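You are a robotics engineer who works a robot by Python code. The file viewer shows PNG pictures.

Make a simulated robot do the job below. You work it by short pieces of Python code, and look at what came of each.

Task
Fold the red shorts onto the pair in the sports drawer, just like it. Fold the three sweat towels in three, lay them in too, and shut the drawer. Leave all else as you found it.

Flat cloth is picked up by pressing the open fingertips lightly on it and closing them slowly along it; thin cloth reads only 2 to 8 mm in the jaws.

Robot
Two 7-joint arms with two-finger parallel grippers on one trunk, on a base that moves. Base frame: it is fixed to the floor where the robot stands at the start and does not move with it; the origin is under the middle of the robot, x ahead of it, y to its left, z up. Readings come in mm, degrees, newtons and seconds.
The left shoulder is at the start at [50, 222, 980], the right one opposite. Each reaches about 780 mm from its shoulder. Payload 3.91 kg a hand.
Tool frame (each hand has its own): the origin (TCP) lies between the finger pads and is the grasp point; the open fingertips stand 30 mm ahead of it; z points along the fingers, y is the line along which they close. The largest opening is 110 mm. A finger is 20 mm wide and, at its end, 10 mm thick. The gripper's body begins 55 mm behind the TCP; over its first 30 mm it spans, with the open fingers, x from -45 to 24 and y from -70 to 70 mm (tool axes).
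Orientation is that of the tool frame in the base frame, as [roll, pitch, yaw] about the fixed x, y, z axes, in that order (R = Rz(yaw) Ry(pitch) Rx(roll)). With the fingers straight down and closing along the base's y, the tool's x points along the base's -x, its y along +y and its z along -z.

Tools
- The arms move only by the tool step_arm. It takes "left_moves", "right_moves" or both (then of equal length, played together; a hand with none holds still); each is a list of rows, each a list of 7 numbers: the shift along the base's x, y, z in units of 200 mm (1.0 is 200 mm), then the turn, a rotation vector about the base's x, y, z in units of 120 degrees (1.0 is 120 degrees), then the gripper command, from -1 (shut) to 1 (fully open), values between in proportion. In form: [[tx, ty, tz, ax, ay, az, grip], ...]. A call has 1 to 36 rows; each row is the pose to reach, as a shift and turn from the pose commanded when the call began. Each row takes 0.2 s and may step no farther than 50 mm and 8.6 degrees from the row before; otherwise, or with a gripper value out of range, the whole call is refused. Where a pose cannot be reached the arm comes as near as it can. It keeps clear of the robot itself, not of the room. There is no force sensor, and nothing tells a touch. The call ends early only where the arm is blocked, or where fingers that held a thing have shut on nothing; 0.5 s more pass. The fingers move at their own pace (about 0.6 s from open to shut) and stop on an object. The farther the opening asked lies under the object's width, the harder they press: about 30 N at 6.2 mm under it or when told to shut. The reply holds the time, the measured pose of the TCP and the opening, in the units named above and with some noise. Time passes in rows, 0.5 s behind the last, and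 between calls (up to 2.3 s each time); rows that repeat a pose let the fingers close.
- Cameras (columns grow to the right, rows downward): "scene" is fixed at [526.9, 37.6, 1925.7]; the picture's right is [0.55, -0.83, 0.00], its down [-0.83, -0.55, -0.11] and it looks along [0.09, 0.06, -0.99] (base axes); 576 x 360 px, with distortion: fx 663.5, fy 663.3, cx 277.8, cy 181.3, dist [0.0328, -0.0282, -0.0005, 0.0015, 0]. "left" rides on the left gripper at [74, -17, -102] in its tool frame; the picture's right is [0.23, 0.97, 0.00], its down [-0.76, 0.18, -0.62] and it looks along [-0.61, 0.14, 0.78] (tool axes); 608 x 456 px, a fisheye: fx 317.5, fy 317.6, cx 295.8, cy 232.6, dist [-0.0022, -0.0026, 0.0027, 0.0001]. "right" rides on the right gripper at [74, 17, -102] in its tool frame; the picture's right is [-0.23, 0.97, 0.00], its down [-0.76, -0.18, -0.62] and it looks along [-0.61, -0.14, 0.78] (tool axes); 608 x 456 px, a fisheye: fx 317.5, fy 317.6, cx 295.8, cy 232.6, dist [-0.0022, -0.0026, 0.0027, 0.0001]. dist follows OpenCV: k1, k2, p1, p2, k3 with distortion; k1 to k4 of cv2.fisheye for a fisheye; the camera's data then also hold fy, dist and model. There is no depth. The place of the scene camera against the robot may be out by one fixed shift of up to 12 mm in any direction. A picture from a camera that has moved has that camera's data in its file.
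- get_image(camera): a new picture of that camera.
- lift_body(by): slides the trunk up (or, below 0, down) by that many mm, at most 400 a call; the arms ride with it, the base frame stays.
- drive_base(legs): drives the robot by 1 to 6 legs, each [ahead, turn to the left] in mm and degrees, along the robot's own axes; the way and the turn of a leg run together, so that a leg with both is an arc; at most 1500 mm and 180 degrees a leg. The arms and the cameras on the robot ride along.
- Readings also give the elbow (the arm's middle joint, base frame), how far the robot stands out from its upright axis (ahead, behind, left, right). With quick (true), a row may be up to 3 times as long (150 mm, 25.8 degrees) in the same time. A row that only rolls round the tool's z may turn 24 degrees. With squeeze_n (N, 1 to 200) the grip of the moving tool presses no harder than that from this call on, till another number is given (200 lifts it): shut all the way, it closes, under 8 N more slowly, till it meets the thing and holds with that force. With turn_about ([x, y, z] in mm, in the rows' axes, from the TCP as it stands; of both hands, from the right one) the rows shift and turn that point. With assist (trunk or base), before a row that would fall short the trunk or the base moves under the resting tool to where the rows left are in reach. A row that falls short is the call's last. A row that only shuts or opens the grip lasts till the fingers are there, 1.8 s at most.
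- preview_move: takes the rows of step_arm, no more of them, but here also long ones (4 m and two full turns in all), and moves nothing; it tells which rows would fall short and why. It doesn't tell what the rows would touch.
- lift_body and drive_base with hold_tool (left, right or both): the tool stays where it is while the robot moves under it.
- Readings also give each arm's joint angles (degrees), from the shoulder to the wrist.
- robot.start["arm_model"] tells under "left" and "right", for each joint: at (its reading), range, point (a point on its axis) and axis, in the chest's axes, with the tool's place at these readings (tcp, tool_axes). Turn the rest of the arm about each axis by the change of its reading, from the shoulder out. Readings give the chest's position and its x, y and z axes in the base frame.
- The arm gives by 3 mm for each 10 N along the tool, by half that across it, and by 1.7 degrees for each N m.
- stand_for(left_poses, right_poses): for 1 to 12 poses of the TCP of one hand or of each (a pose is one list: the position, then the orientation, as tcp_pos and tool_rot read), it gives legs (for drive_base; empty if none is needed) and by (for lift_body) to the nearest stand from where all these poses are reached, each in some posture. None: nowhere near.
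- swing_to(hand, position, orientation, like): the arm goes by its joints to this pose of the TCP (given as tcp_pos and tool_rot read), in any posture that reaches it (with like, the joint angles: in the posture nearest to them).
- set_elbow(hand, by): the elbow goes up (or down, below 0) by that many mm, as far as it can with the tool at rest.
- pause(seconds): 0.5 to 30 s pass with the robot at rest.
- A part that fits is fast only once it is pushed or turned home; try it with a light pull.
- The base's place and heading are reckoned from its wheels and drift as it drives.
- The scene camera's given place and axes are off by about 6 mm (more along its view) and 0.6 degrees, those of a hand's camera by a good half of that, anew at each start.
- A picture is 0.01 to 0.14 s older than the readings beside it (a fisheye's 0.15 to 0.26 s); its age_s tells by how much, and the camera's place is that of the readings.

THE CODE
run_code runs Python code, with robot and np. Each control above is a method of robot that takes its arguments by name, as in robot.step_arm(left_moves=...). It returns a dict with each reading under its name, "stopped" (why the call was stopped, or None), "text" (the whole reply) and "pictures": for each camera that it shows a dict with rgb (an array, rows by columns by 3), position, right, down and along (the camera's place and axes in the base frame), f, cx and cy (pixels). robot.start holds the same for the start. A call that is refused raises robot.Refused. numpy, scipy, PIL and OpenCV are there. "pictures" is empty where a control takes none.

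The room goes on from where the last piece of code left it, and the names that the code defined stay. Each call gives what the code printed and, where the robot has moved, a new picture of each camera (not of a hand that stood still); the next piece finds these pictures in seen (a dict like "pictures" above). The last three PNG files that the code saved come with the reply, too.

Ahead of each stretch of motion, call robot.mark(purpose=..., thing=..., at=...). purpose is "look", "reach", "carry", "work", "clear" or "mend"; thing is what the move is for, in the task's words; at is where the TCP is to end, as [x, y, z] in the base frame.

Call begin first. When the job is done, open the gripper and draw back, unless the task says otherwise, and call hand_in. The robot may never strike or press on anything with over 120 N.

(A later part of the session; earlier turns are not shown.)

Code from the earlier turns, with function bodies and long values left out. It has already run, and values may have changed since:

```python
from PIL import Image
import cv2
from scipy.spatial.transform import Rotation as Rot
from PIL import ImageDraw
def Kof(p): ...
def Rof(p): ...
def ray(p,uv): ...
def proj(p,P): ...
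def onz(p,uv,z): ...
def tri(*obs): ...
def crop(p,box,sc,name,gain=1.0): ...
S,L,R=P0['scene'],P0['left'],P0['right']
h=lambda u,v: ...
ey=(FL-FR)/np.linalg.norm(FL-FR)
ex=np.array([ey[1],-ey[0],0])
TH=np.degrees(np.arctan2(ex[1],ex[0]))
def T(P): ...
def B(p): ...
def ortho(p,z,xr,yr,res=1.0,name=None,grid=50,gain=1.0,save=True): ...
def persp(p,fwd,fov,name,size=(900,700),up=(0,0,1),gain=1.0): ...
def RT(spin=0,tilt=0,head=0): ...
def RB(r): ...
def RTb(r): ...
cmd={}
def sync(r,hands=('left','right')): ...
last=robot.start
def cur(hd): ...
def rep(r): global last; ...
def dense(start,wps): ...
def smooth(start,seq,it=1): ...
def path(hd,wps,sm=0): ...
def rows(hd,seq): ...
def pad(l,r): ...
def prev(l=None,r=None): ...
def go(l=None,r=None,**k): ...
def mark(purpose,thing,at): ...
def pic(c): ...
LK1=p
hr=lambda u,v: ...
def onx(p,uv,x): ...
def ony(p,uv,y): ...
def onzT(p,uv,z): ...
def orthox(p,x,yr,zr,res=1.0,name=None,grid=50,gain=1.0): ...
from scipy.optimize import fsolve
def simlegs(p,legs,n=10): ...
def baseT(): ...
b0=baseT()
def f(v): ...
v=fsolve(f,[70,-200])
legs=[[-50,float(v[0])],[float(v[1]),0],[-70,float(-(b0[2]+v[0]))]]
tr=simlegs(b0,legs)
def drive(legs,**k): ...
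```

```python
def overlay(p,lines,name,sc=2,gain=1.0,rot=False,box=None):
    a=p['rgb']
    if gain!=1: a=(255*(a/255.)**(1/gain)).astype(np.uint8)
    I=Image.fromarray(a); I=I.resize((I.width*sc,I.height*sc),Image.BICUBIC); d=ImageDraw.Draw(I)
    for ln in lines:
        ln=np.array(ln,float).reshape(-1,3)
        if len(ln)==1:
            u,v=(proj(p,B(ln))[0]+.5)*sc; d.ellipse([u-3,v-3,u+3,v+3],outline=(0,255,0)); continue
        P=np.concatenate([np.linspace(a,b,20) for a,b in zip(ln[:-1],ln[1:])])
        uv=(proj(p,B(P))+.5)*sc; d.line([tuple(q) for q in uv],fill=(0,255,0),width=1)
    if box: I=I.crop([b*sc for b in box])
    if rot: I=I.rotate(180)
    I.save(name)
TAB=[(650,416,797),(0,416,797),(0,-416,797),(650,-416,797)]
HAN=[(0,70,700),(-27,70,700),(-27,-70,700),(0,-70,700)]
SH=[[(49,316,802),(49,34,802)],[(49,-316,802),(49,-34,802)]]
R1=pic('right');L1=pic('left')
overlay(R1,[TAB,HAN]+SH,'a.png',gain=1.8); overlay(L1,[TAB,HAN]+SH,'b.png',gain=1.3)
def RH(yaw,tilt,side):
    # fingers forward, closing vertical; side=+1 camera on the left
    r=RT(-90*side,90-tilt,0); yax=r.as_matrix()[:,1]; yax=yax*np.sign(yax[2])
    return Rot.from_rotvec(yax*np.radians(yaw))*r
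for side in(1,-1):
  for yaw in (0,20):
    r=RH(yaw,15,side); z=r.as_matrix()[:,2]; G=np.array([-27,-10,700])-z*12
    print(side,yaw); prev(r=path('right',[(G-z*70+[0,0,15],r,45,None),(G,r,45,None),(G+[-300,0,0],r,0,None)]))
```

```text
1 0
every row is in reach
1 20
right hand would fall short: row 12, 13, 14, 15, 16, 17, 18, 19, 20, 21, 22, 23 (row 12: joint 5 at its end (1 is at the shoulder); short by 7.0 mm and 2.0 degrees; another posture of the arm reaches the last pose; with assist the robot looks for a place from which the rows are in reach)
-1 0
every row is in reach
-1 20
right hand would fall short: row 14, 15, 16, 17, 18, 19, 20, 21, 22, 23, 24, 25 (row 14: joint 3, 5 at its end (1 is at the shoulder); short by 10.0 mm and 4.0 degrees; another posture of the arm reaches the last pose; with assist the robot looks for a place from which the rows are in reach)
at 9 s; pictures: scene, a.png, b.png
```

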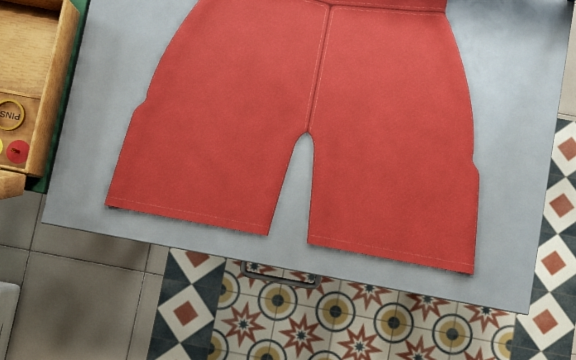

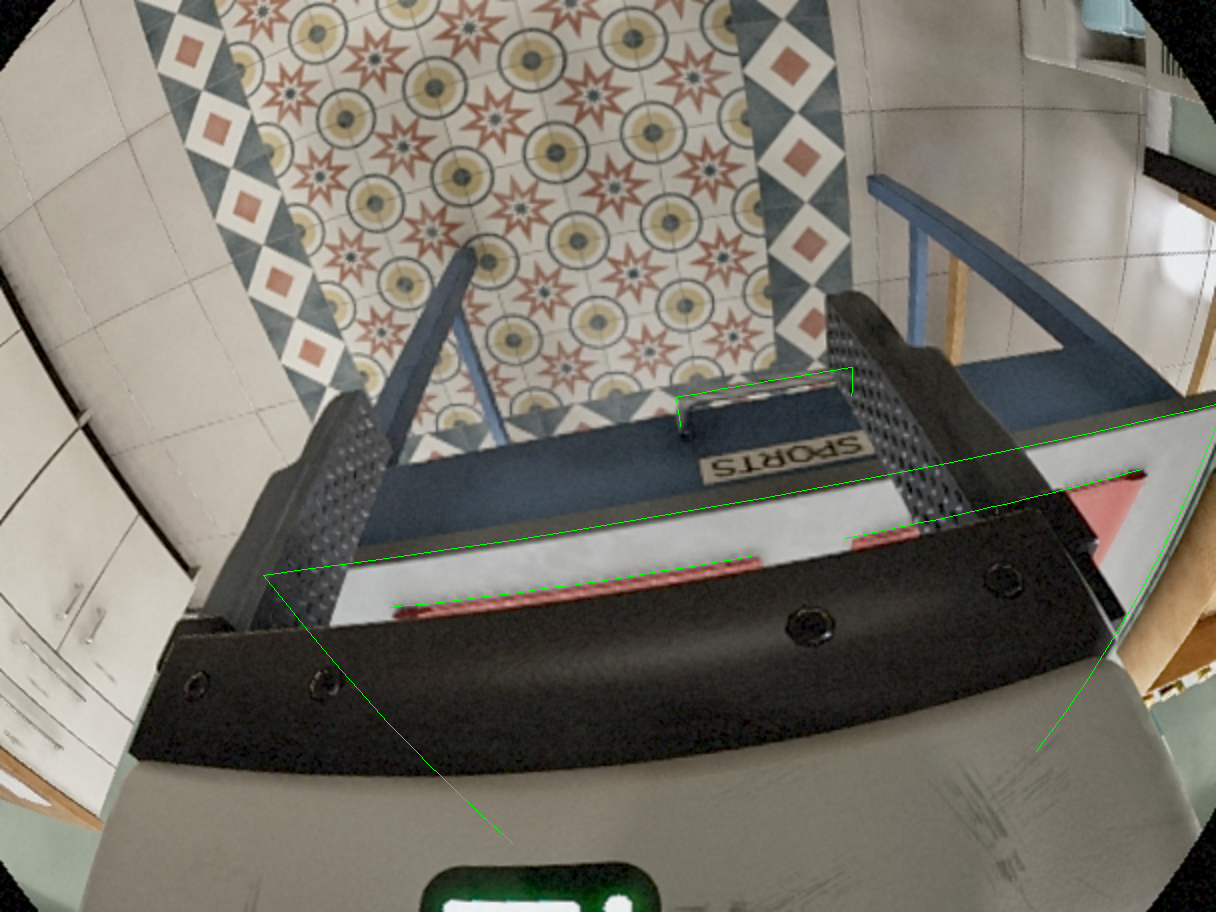

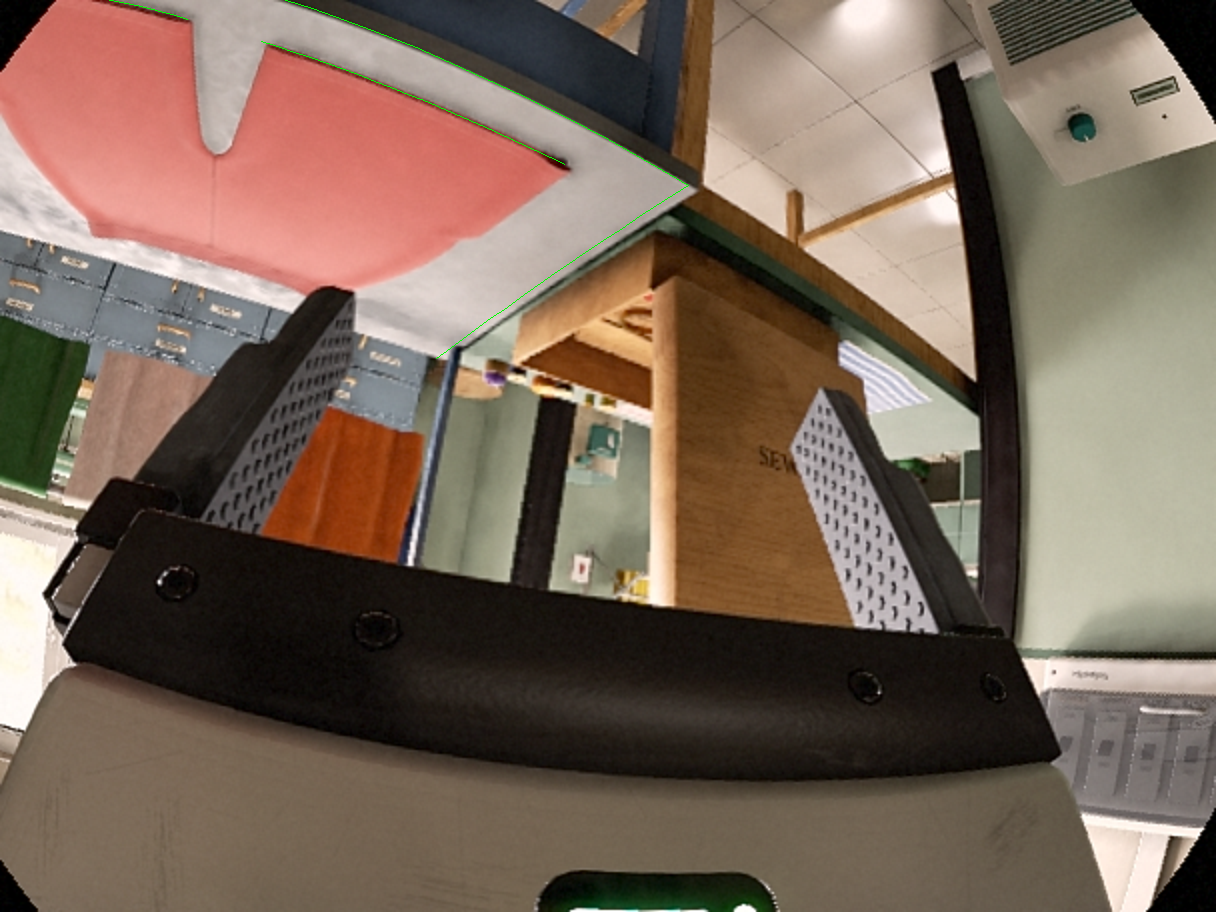

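```python
AM=robot.start['arm_model']
def fk(hd,q):
    m=AM[hd]; Rm=np.eye(3); t=np.zeros(3); pts=[];axs=[]
    for i in range(7):
        a=np.array(m['axis'][i]);a=a/np.linalg.norm(a); p=np.array(m['point'][i])
        pts.append(Rm@p+t); axs.append(Rm@a)
        Ri=Rot.from_rotvec(a*np.radians(q[i]-m['at'][i])).as_matrix()
        t=Rm@(p-Ri@p)+t; Rm=Rm@Ri
    return Rm@np.array(m['tcp'])+t, Rm@np.array(m['tool_axes']).T, np.array(pts),np.array(axs)
def ikstep(hd,q,P,Rm,it=25,w=0.03):
    q=np.array(q,float); rg=np.array(AM[hd]['range']); mid=rg.mean(1); half=(rg[:,1]-rg[:,0])/2
    for k in range(it):
        p,Rc,pts,axs=fk(hd,q)
        e=np.r_[(P-p)/300,Rot.from_matrix(Rm@Rc.T).as_rotvec()]
        J=np.r_[np.cross(axs,p-pts).T/300,axs.T]
        free=np.ones(7)
        for _ in range(3):
            Jf=J*free; Ji=Jf.T@np.linalg.inv(Jf@Jf.T+1e-4*np.eye(6)); u=(q-mid)/half
            dq=Ji@e+((np.eye(7)-Ji@Jf)@(-w*u**5*free) if k<it-6 else 0)
            dq=np.degrees(dq); dq*=min(1,10/max(abs(dq).max(),1e-9))
            hit=((q+dq<rg[:,0])|(q+dq>rg[:,1]))&(free>0)
            if not hit.any(): break
            free[hit]=0
        q=np.clip(q+dq,rg[:,0],rg[:,1])
    p,Rc,pts,axs=fk(hd,q)
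    return q,np.linalg.norm(P-p),np.degrees(Rot.from_matrix(Rm@Rc.T).magnitude()),pts
def simarm(hd,seq,base=None,cz=None,q=None,every=3,quiet=False):
    base=baseT() if base is None else base; cz=last['chest position'][2] if cz is None else cz
    q=last[hd+'_joint angles'] if q is None else q
    Rz=Rot.from_euler('z',base[2],degrees=True); c=np.array([base[0],base[1],cz]); worst=0; E=[]
    for i,(p,r,g) in enumerate(seq):
        q,ep,er,pts=ikstep(hd,q,Rz.inv().apply(p-c),(Rz.inv()*r).as_matrix()); worst=max(worst,ep+er*3); E.append(Rz.apply(pts[3])+c)
        if not quiet and (i%every==0 or i==len(seq)-1): print(i,np.round(p),q.round(0),'err %.0f %.0f'%(ep,er),'elb',E[-1].round(0))
    return q,worst,np.array(E)
print(fk('left',last['left_joint angles'])[0]+[-670,5,979])
for side,yaw in((1,0),(-1,0)):
    r=RH(yaw,15,side); z=r.as_matrix()[:,2]; G=np.array([-27,-20,700])-z*12
    print(side,yaw); simarm('right',path('right',[(G-z*70+[0,0,15],r,45,None),(G,r,45,None),(G+[-300,0,0],r,0,None)]))
```

```text
[-256.87899745  198.34382339 1130.00668784]
1 0
0 [-209.  -87.  985.] [ 125.   26. -103.   85.  -61.   91. -118.] err 0 0 elb [-390. -330. 1134.]
3 [-187.  -72.  932.] [ 118.   33. -102.   99.  -77.   72.  -94.] err 0 0 elb [-388. -363. 1097.]
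6 [-165.  -58.  878.] [ 109.   36. -103.  110. -106.   59.  -62.] err 0 0 elb [-379. -376. 1056.]
9 [-143.  -44.  825.] [  93.   33. -102.  113. -144.   61.  -27.] err 0 0 elb [-360. -365.  990.]
12 [-121.  -30.  772.] [ 106.   10. -136.  105. -163.   65.   33.] err 0 0 elb [-332. -255. 1049.]
15 [-72. -20. 720.] [  96.   -4. -145.   83. -164.   68.   52.] err 0 0 elb [-323. -186.  995.]
18 [-124.  -20.  703.] [  96.   -5. -147.   93. -164.   78.   57.] err 0 0 elb [-324. -178.  993.]
21 [-253.  -20.  703.] [  94.   -9. -145.  114. -162.  103.   62.] err 0 0 elb [-327. -158.  981.]
23 [-339.  -20.  703.] [  95.  -20. -145.  123. -149.  111.   74.] err 13 3 elb [-344. -103.  988.]
-1 0
0 [-209.  -87.  985.] [ 126.   22. -104.   83.  -63.   96. -127.] err 0 0 elb [-386. -310. 1140.]
3 [-187.  -72.  932.] [ 122.   18. -107.   91.  -81.   89. -132.] err 0 0 elb [-371. -291. 1127.]
6 [-165.  -58.  878.] [ 118.   14. -113.   99. -101.   83. -133.] err 0 0 elb [-356. -269. 1110.]
9 [-143.  -44.  825.] [ 113.    8. -123.  102. -124.   78. -132.] err 0 0 elb [-342. -241. 1085.]
12 [-121.  -30.  772.] [ 106.    2. -134.   99. -148.   76. -130.] err 0 0 elb [-329. -213. 1045.]
15 [-72. -20. 720.] [  96.   -4. -145.   83. -164.   69. -128.] err 0 0 elb [-323. -187.  995.]
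18 [-124.  -20.  703.] [  96.   -5. -147.   93. -164.   78. -124.] err 0 0 elb [-324. -178.  993.]
21 [-253.  -20.  703.] [  95.  -11. -146.  114. -160.  102. -116.] err 0 0 elb [-329. -150.  987.]
23 [-339.  -20.  703.] [  94.  -15. -146.  124. -156.  110. -109.] err 23 4 elb [-335. -128.  980.]
at 9 s; pictures: none, as the robot has not moved
```

```python
for tilt in (15,25):
  for y in(-10,-35):
    r=RH(0,tilt,-1); z=r.as_matrix()[:,2]; G=np.array([-27,y,700])-z*14
    print(tilt,y); prev(r=path('right',[(G-z*70,r,45,None),(G,r,45,None),(G+[-380,0,0],r,0,None)]))
```

```text
15 -10
right hand would fall short: row 25, 26 (row 25: joint 2, 3, 6 at its end (1 is at the shoulder); short by 38.0 mm and 0.0 degrees; no clear posture reaches the last pose from here; it does with the base -100.0 mm ahead and 0.0 to the left; with assist the robot looks for a place from which the rows are in reach)
15 -35
right hand would fall short: row 17, 18, 19, 24, 25, 26 (row 17: joint 3, 5 at its end (1 is at the shoulder); short by 24.0 mm and 1.0 degrees; no clear posture reaches the last pose from here; it does with the base -100.0 mm ahead and 0.0 to the left; with assist the robot looks for a place from which the rows are in reach)
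25 -10
right hand would fall short: row 24, 25 (row 24: the arm would meet the robot's body; short by 13.0 mm and 0.0 degrees; no clear posture reaches the last pose from here; it does with the base -100.0 mm ahead and 0.0 to the left; it does with the tool turned by [-17.0, 16.0, -19.0] degrees about the base axes; with assist the robot looks for a place from which the rows are in reach)
25 -35
right hand would fall short: row 24, 25 (row 24: the arm would meet the robot's body; short by 13.0 mm and 0.0 degrees; no clear posture reaches the last pose from here; it does with the base -100.0 mm ahead and 0.0 to the left; it does with the tool turned by [-17.0, 16.0, -19.0] degrees about the base axes; with assist the robot looks for a place from which the rows are in reach)
at 9 s; pictures: scene
```

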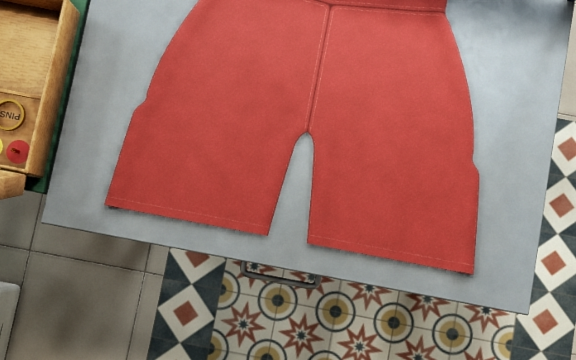

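```python
rH=RH(0,22,-1); zH=rH.as_matrix()[:,2]; G=np.array([-27,-30,700])-zH*14
r=path('right',[(G-zH*55,rH,44,None)])
l=path('left',[((-250,170,1080),RT(0,0,0),110,len(r))])
prev(l,r)
mark('reach','sports drawer',G)
o=go(l,r)
R2=pic('right'); overlay(R2,[TAB,HAN],'a.png',gain=1.8)
```

```text
every row is in reach
t 12.6 stopped None
  left T [-250.2  169.3 1079.9] cmd [-250.  170. 1080.] gap 110.2 q [136.7, 31.2, -103.8, 79.6, 127.1, -108.0, 49.3] elb [-439.  364. 1169.]
  right T [-90.5 -30.  725.6] cmd [-91.  -30.  725.8] gap 43.9 q [99.0, 1.7, -140.3, 90.3, -160.3, 66.1, -134.1] elb [-324. -214. 1011.]
  base T [-670.    5.] 0.1 chest z 979.6 out [620.0, 290.0, 430.0, 290.0]
at 13 s; pictures: scene, right, left, a.png
```

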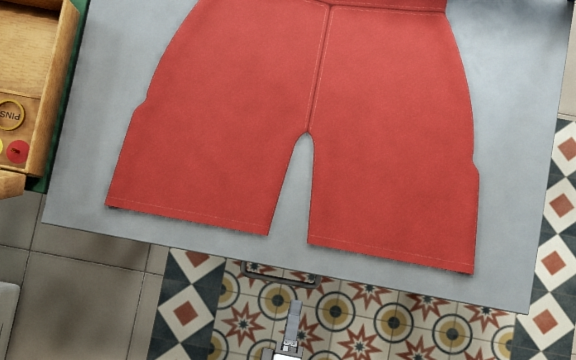

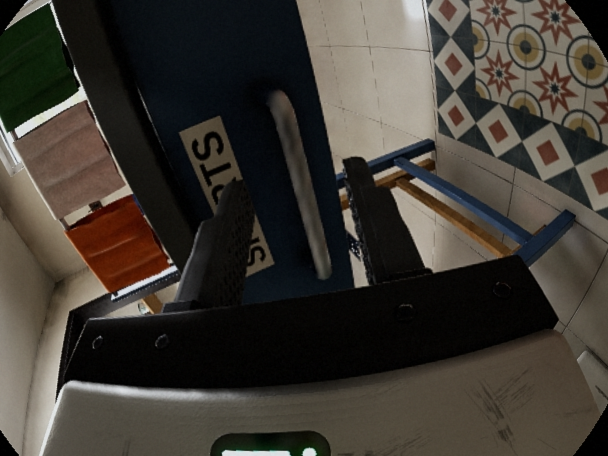

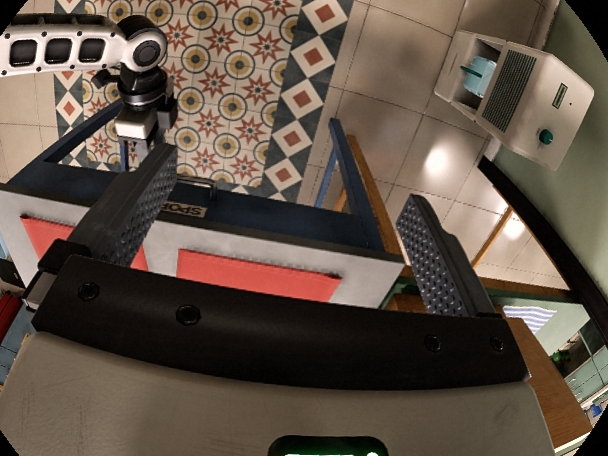

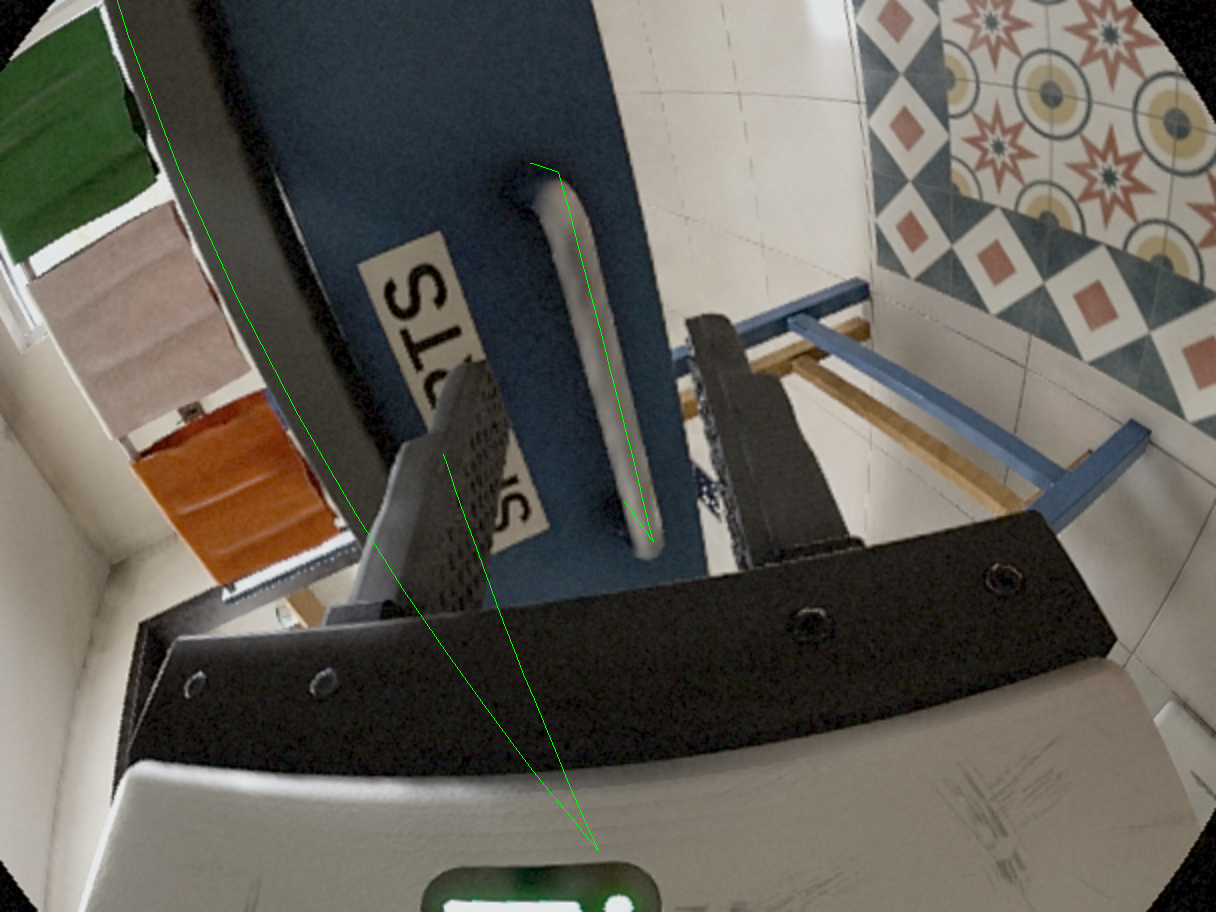

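```python
L2=pic('left')
for k,ob in {'footR':[(R1,h(686,436)),(R2,h(522,190))],'cornR':[(R1,h(683,409)),(R2,h(556,190))],'labelRtop':[(R1,h(705,483)),(R2,h(358,266))],'labelRbot':[(R1,h(700,460)),(R2,h(440,231))],'labelLbot':[(R1,h(871,433)),(R2,h(549,528))]}.items():
    X,e=tri(*ob); print(k,T(X).round(1),e)
print(onx(R2,[h(575,260),h(603,370),h(635,490)],-27).round(1))
crop(L2,(120,140,260,240),7,'a.png',1.8)
crop(R1,(320,165,460,255),7,'b.png',1.8)
```

```text
footR [  6.9 -64.2 704. ] [3.1, 3.1]
cornR [-14.9 -64.2 699. ] [1.7, 1.7]
labelRtop [  9.9 -58.3 760.1] [1.8, 1.8]
labelRbot [ 11.  -58.5 732. ] [1.8, 1.8]
labelLbot [ 13.6  76.5 732.4] [1.4, 1.4]
[[-27.  -44.3 701.9]
 [-27.   -7.6 702.2]
 [-27.   42.5 701.9]]
at 13 s; pictures: a.png, b.png
```

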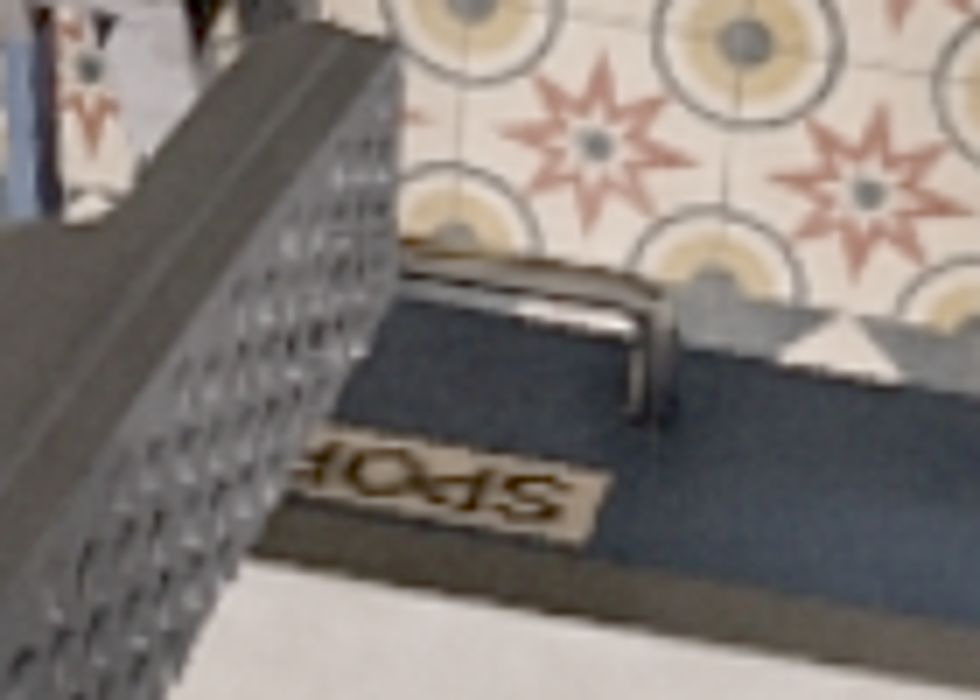

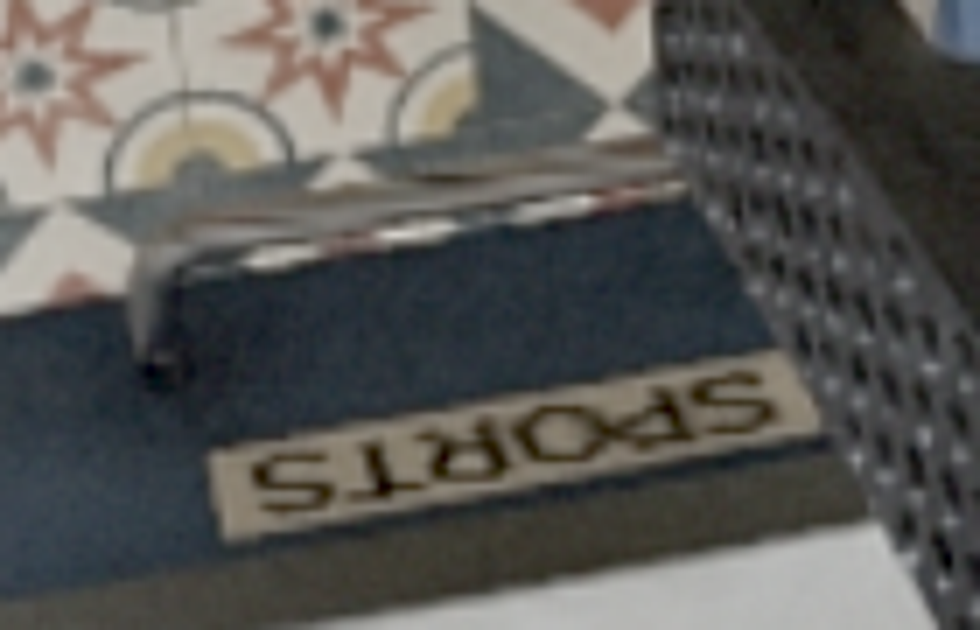

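```python
def line_xz(obs):
    A=[];b=[]
    for p,uv in obs:
        d=ray(p,uv)[0]; dT=np.array([d@ex,d[2]]); o=T(p['position'])[[0,2]]; n=np.array([-dT[1],dT[0]]);n/=np.linalg.norm(n); A.append(n); b.append(n@o)
    x=np.linalg.lstsq(np.array(A),np.array(b),rcond=None)[0]; return x.round(1),(np.array(A)@x-b).round(1)
c7=lambda x0,y0,u,v:(x0+(u+.5)/7-.5,y0+(v+.5)/7-.5)
print(line_xz([(R1,c7(320,165,400,195)),(R2,h(603,370)),(L2,c7(120,140,520,275))]))
print(line_xz([(R1,c7(320,165,400,195)),(R2,h(603,370))]))
print('edge',line_xz([(R1,c7(320,165,600,570)),(R2,h(222,300))]),line_xz([(L2,c7(120,140,600,628)),(R2,h(222,300))]))
```

```text
(array([-26.7, 702.2]), array([-0.2,  0. ,  0.2]))
(array([-26.3, 702. ]), array([ 0., -0.]))
edge (array([-8.000e-01,  8.013e+02]), array([-0., -0.])) (array([-8.000e-01,  8.013e+02]), array([0., 0.]))
at 13 s; pictures: none, as the robot has not moved
```

```python
G=np.array([-26.5,-30,702])-zH*13
mark('reach','sports drawer',G)
o=go(r=path('right',[(G-zH*15,rH,34,1),(G,rH,32,1),(G,rH,0,1)]))
if 4<o['right_finger_gap']<16:
    mark('work','sports drawer',G+[-240,0,0])
    o=go(r=path('right',[(G+[-8,0,0],None,0,1),(G+[-25,0,0],None,0,1),(G+[-220,0,0],None,0,7),(G+[-240,0,0],None,0,2)]))
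L3=pic('left'); Image.fromarray(L3['rgb']).rotate(180).resize((1216,912),Image.BICUBIC).save('a.png')
```

```text
t 14.5 stopped None
  left T [-249.8  169.5 1080. ] cmd [-250.  170. 1080.] gap 110.2 q [136.7, 31.2, -103.8, 79.5, 127.2, -108.1, 49.2] elb [-439.  364. 1169.]
  right T [-38.7 -30.2 706. ] cmd [-38.6 -30.  706.9] gap 11.5 q [93.9, -0.8, -141.6, 74.2, -159.7, 55.3, -137.2] elb [-323. -202.  984.]
  base T [-670.    5.] 0.1 chest z 979.5 out [670.0, 290.0, 430.0, 290.0]
t 17.2 stopped None
  left T [-249.2  169.4 1079.6] cmd [-250.  170. 1080.] gap 110.2 q [136.7, 31.1, -103.8, 79.3, 127.2, -108.3, 49.2] elb [-439.  363. 1168.]
  right T [-272.1  -31.1  706.4] cmd [-278.6  -30.   706.9] gap 11.5 q [94.5, -3.5, -140.4, 120.7, -160.5, 101.2, -121.8] elb [-325. -187.  986.]
  base T [-670.    5.] 0.1 chest z 978.4 out [470.0, 290.0, 430.0, 290.0]
at 17 s; pictures: scene, right, a.png
```

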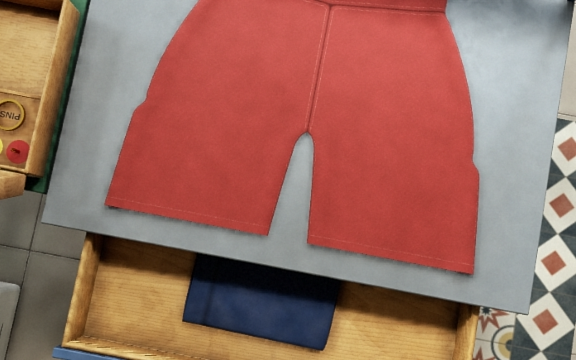

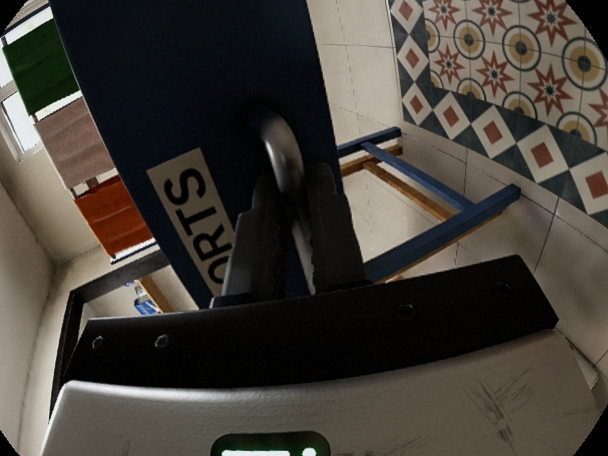

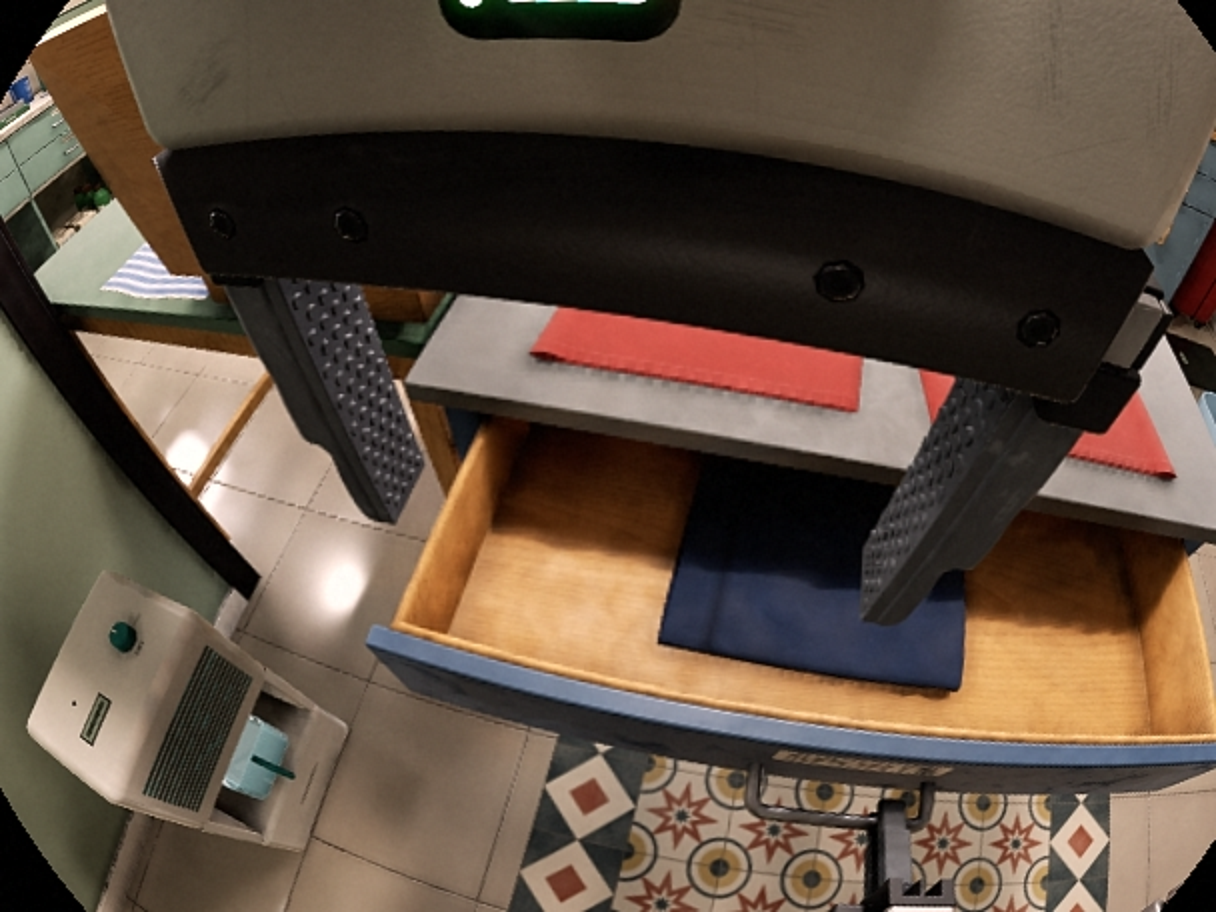

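```python
S3=pic('scene')
def avg(c,n=6):
    ps=[pic(c) for _ in range(n)]; p=dict(ps[-1]); p['rgb']=np.mean([q['rgb'] for q in ps],0).round().astype(np.uint8); p['f32']=np.mean([q['rgb'] for q in ps],0); return p
S3=avg('scene',4); L3=avg('left',4)
for k,(a,b) in {'navyFL':((183,320.5),(658,642)),'navyFR':((323,350.5),(958,690))}.items():
    X,e=tri((S3,a),(L3,hr(*b))); print(k,T(X).round(0),e)
ortho(S3,670,(-280,150),(-420,420),0.7,'a.png',gain=2.0)
ortho(L3,670,(-280,200),(-420,420),0.7,'b.png',gain=2.2)
```

```text
navyFL [-131.  164.  681.] [2.9, 2.9]
navyFR [-135. -100.  687.] [1.1, 1.1]
at 17 s; pictures: a.png, b.png
```

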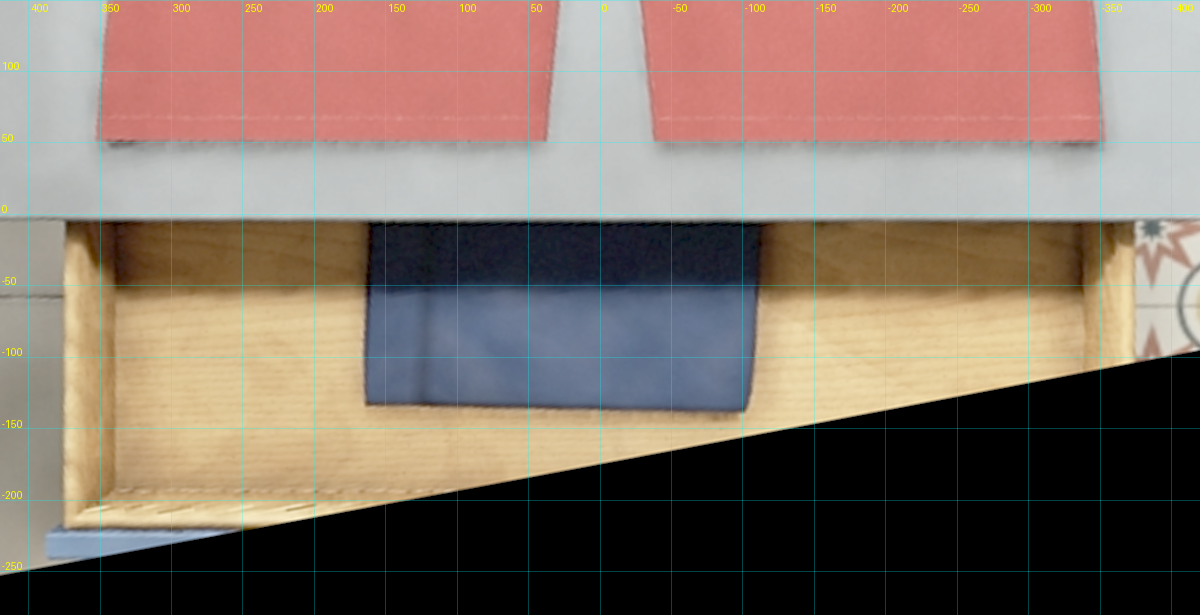

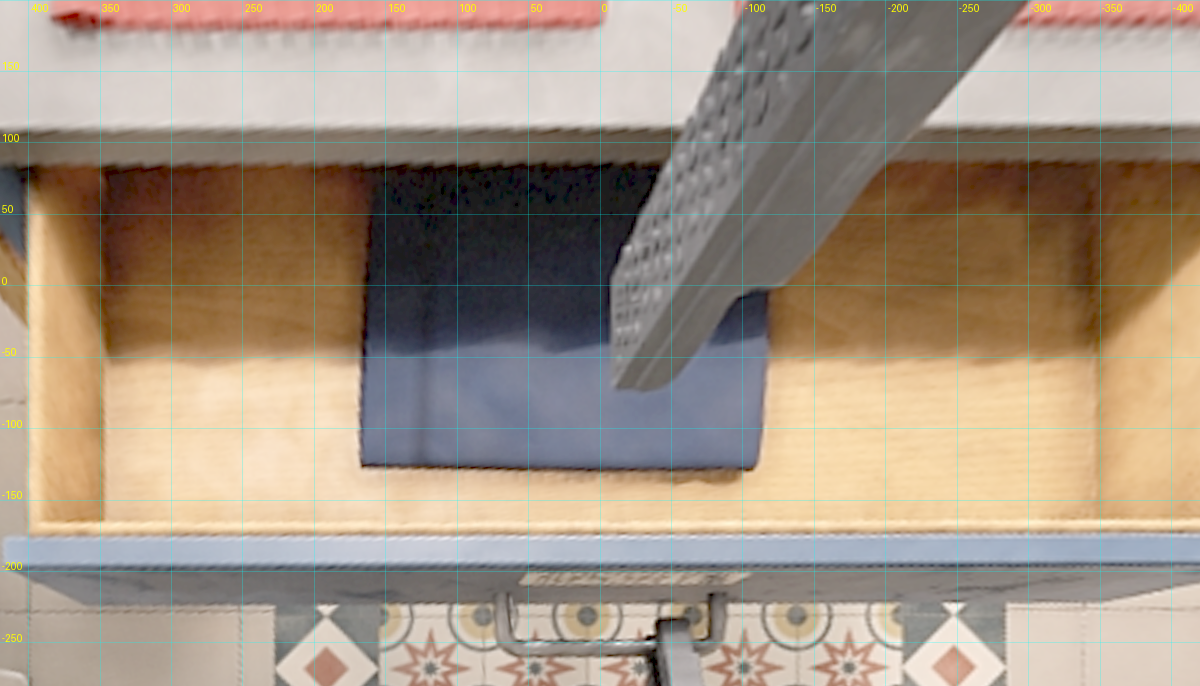

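```python
mark('work','sports drawer',G+[-370,0,0])
o=drive([[-130,0]])
S4=avg('scene',4); L4=avg('left',4)
ortho(S4,680,(-280,150),(-420,420),0.7,'a.png',gain=2.0)
ortho(L4,680,(-400,200),(-420,420),0.7,'b.png',gain=2.2)
```

```text
t 18.6 stopped None
  left T [-375.5  169.5 1079.9] cmd [-375.5  169.5 1079.9] gap 110.2 q [136.7, 31.1, -103.8, 79.3, 127.2, -108.2, 49.2] elb [-565.  363. 1168.]
  right T [-402.5  -31.3  706.4] cmd [-402.5  -31.3  706.4] gap 11.5 q [94.2, -3.7, -140.2, 121.3, -160.1, 102.1, -121.6] elb [-449. -186.  985.]
  base T [-793.   -4.] 0.4 chest z 978.4 out [470.0, 290.0, 430.0, 290.0]
at 19 s; pictures: scene, right, left, a.png, b.png
```

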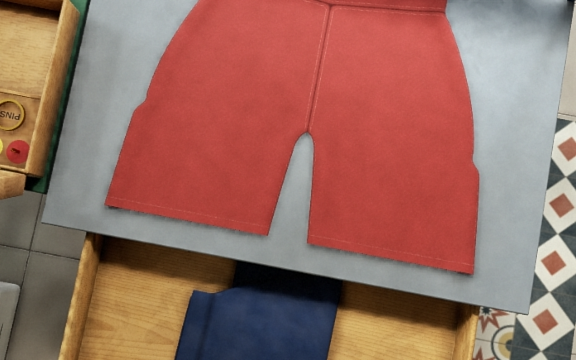

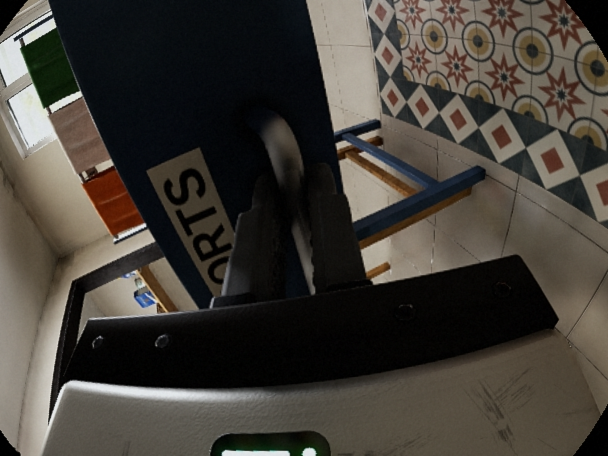

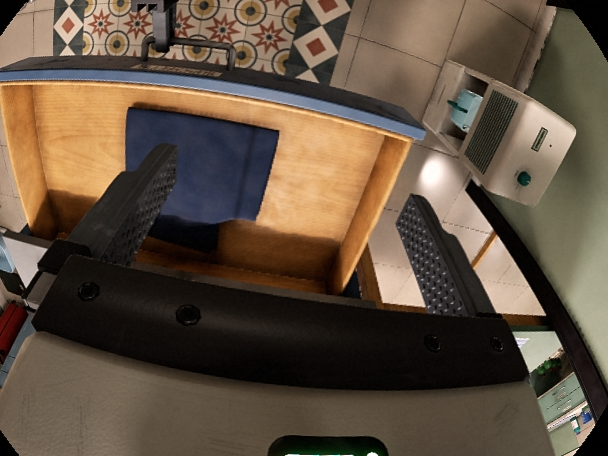

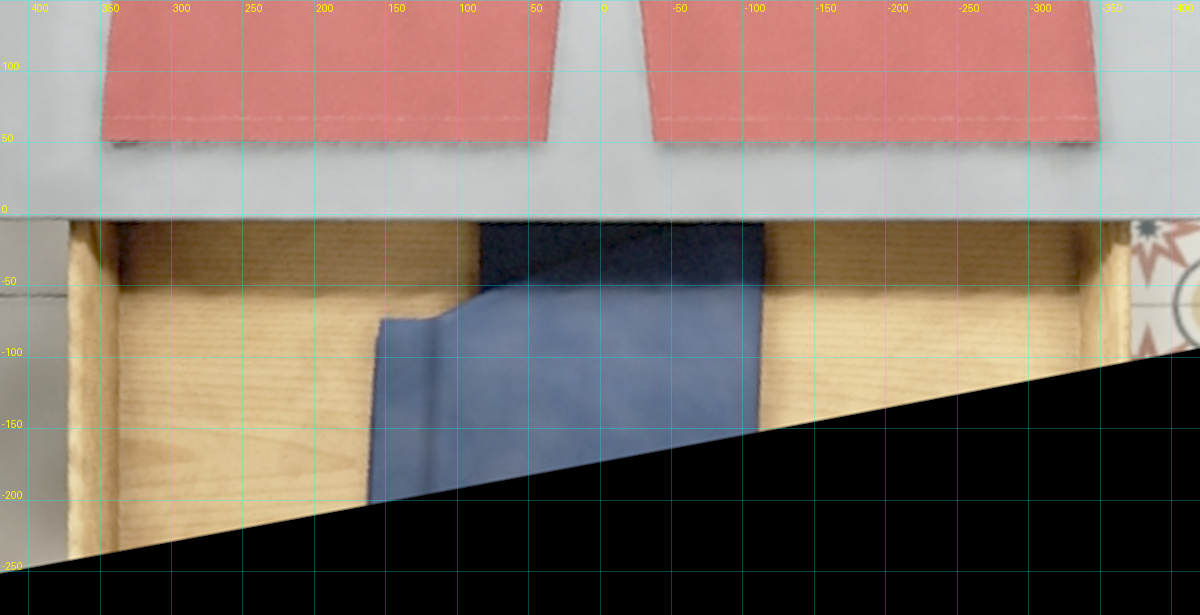

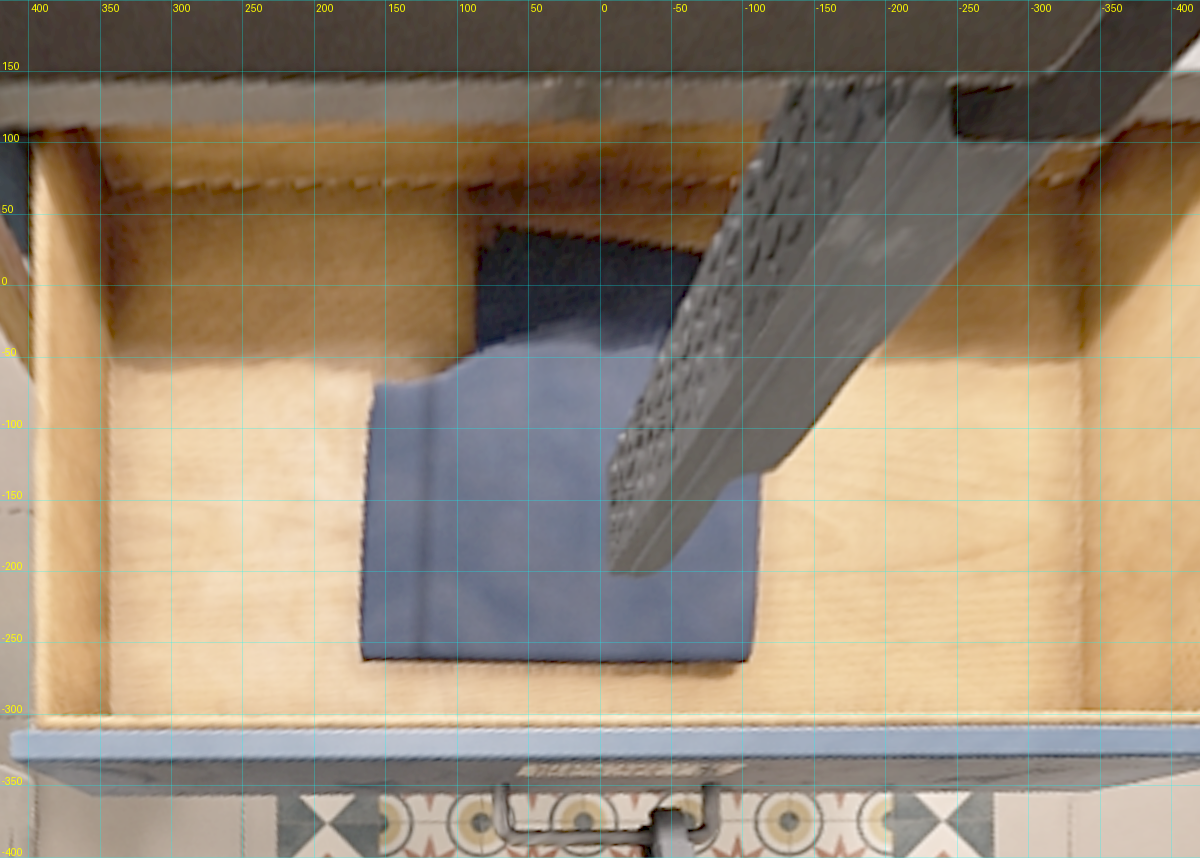

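```python
L4=avg('left',12); S4=avg('scene',10)
def cropf(p,box,sc,name,gam=2.2,rot=False):
    a=p['f32'] if 'f32' in p else p['rgb']
    a=(255*(a/255.)**(1/gam)).clip(0,255).astype(np.uint8)
    im=Image.fromarray(a).crop(box); im=im.resize((im.width*sc,im.height*sc),Image.LANCZOS)
    if rot: im=im.rotate(180)
    im.save(name)
cropf(L4,(110,90,300,265),6,'a.png',2.4,True)
cropf(S4,(165,245,360,360),6,'b.png',2.6)
cropf(L3,(115,95,290,240),6,'c.png',2.4,True)
```

```text
at 19 s; pictures: a.png, b.png, c.png
```

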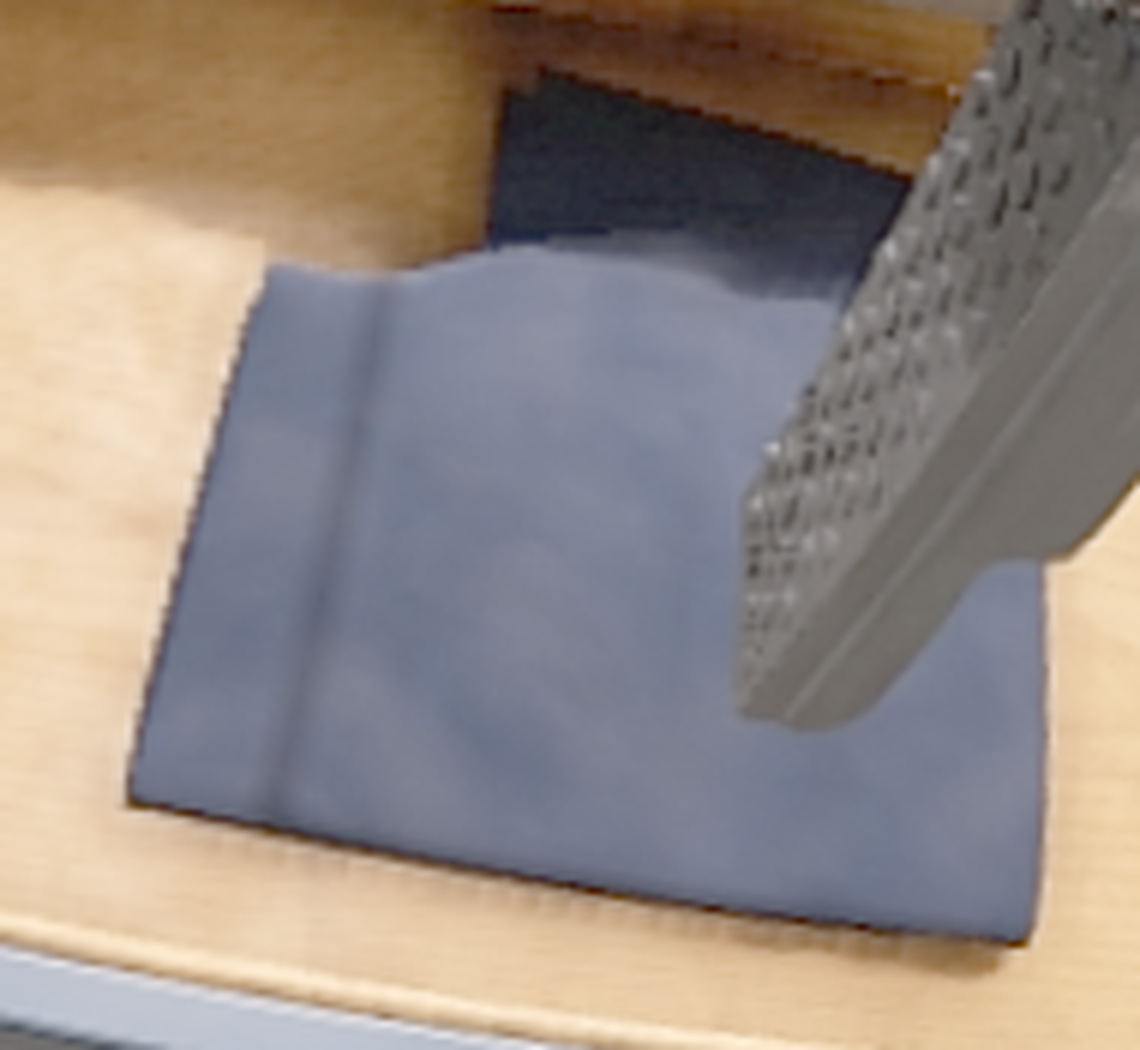

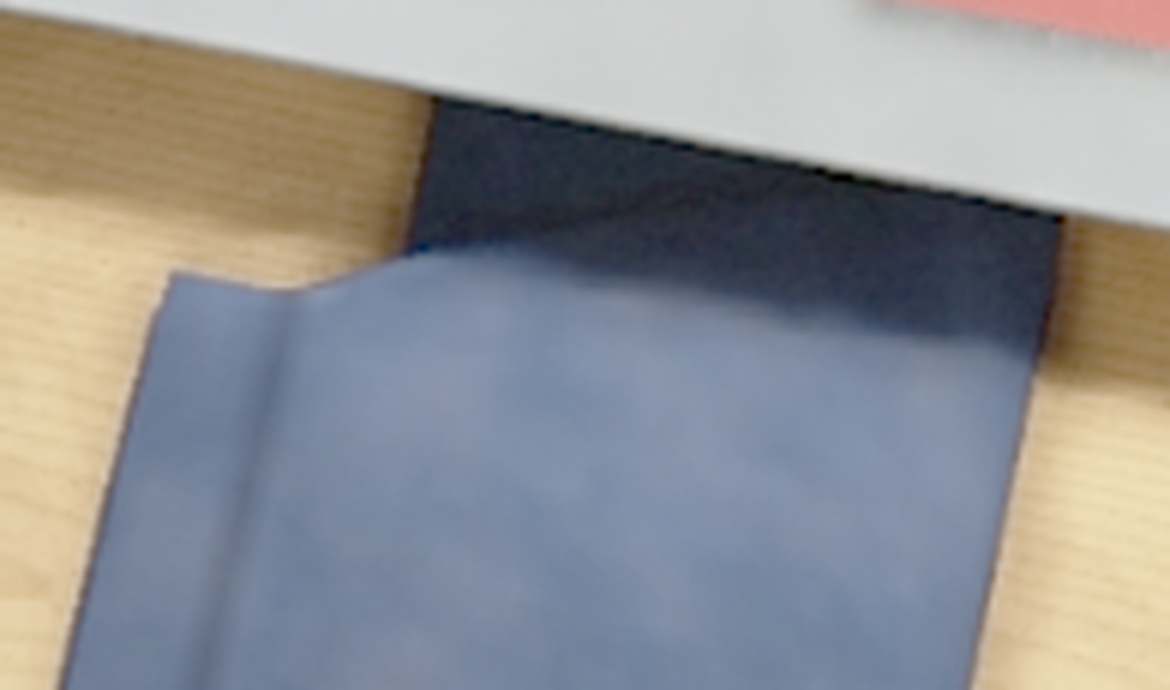

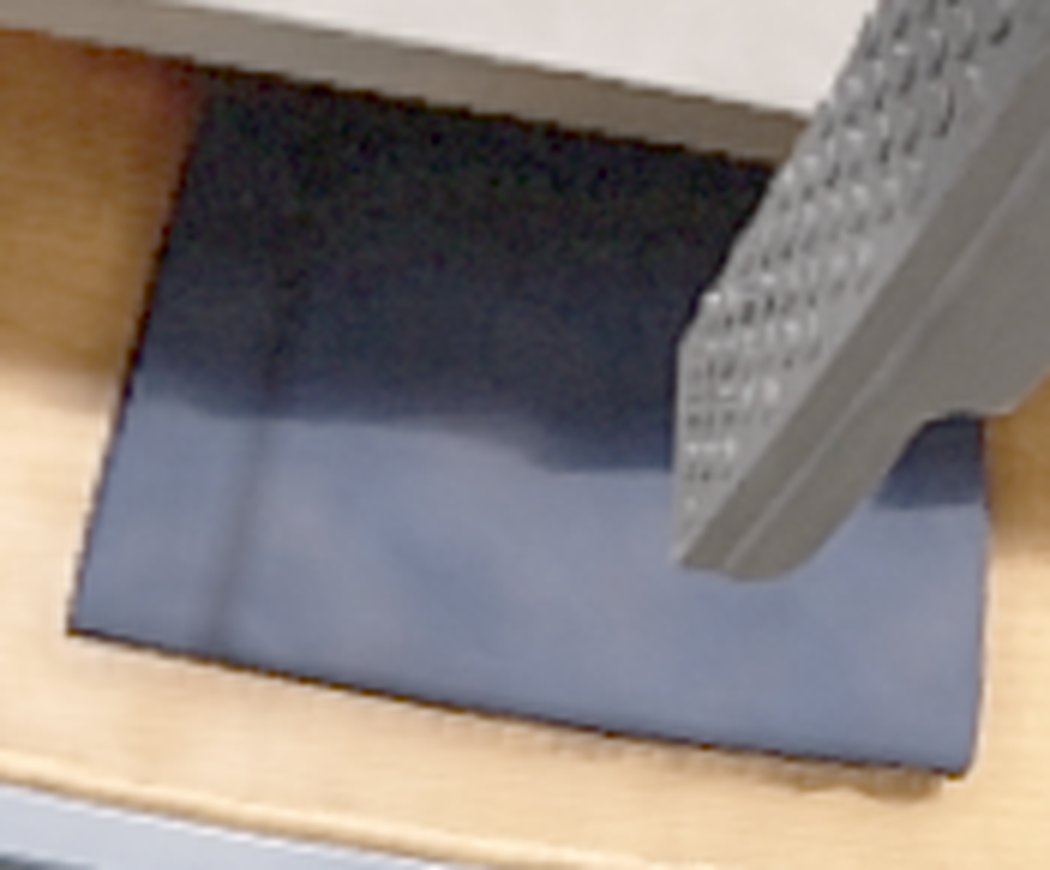

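```python
cropf(L,(340,150,430,320),6,'a.png',1.2,True)
cropf(S4,(90,80,200,220),7,'b.png',1.0)
cropf(LK1,(100,100,380,160),4,'c.png',1.0,True)
o7=lambda u,v,x1=200:( x1-v*0.7,420-u*0.7)
# drawer floor corner, left wall line seen by scene and left cameras
def line_yz(obs):
    A=[];b=[]
    for p,uv in obs:
        d=ray(p,uv)[0]; dT=np.array([d@ey,d[2]]); o=T(p['position'])[[1,2]]; n=np.array([-dT[1],dT[0]]);n/=np.linalg.norm(n); A.append(n); b.append(n@o)
    x=np.linalg.lstsq(np.array(A),np.array(b),rcond=None)[0]; return x.round(1),(np.array(A)@x-b).round(1)
pS=lambda x,y:proj(S4,B((x,y,680)))[0]; pL=lambda x,y:proj(L4,B((x,y,680)))[0]
print('right floor line',line_yz([(S4,pS(-80,-334)),(L4,pL(-150,-337))]))
print('left floor line',line_yz([(S4,pS(-150,336)),(L4,pL(-150,343))]))
print('left wall top',line_yz([(S4,pS(-150,371)),(L4,pL(-150,396))]))
print('wb corner',T(tri((S4,pS(-73,154)),(L4,pL(-68,158)))[0]))
print('front top edge',onx(L4,[pL(-322,0)],-352))
```

```text
right floor line (array([-332.8,  684.2]), array([-0., -0.]))
left floor line (array([321. , 737.8]), array([0., 0.]))
left wall top (array([334.8, 806. ]), array([ 0., -0.]))
wb corner [-72.26797338 155.75356864 685.        ]
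front top edge [[-352.           36.00889223  798.66217083]]
at 19 s; pictures: a.png, b.png, c.png
```

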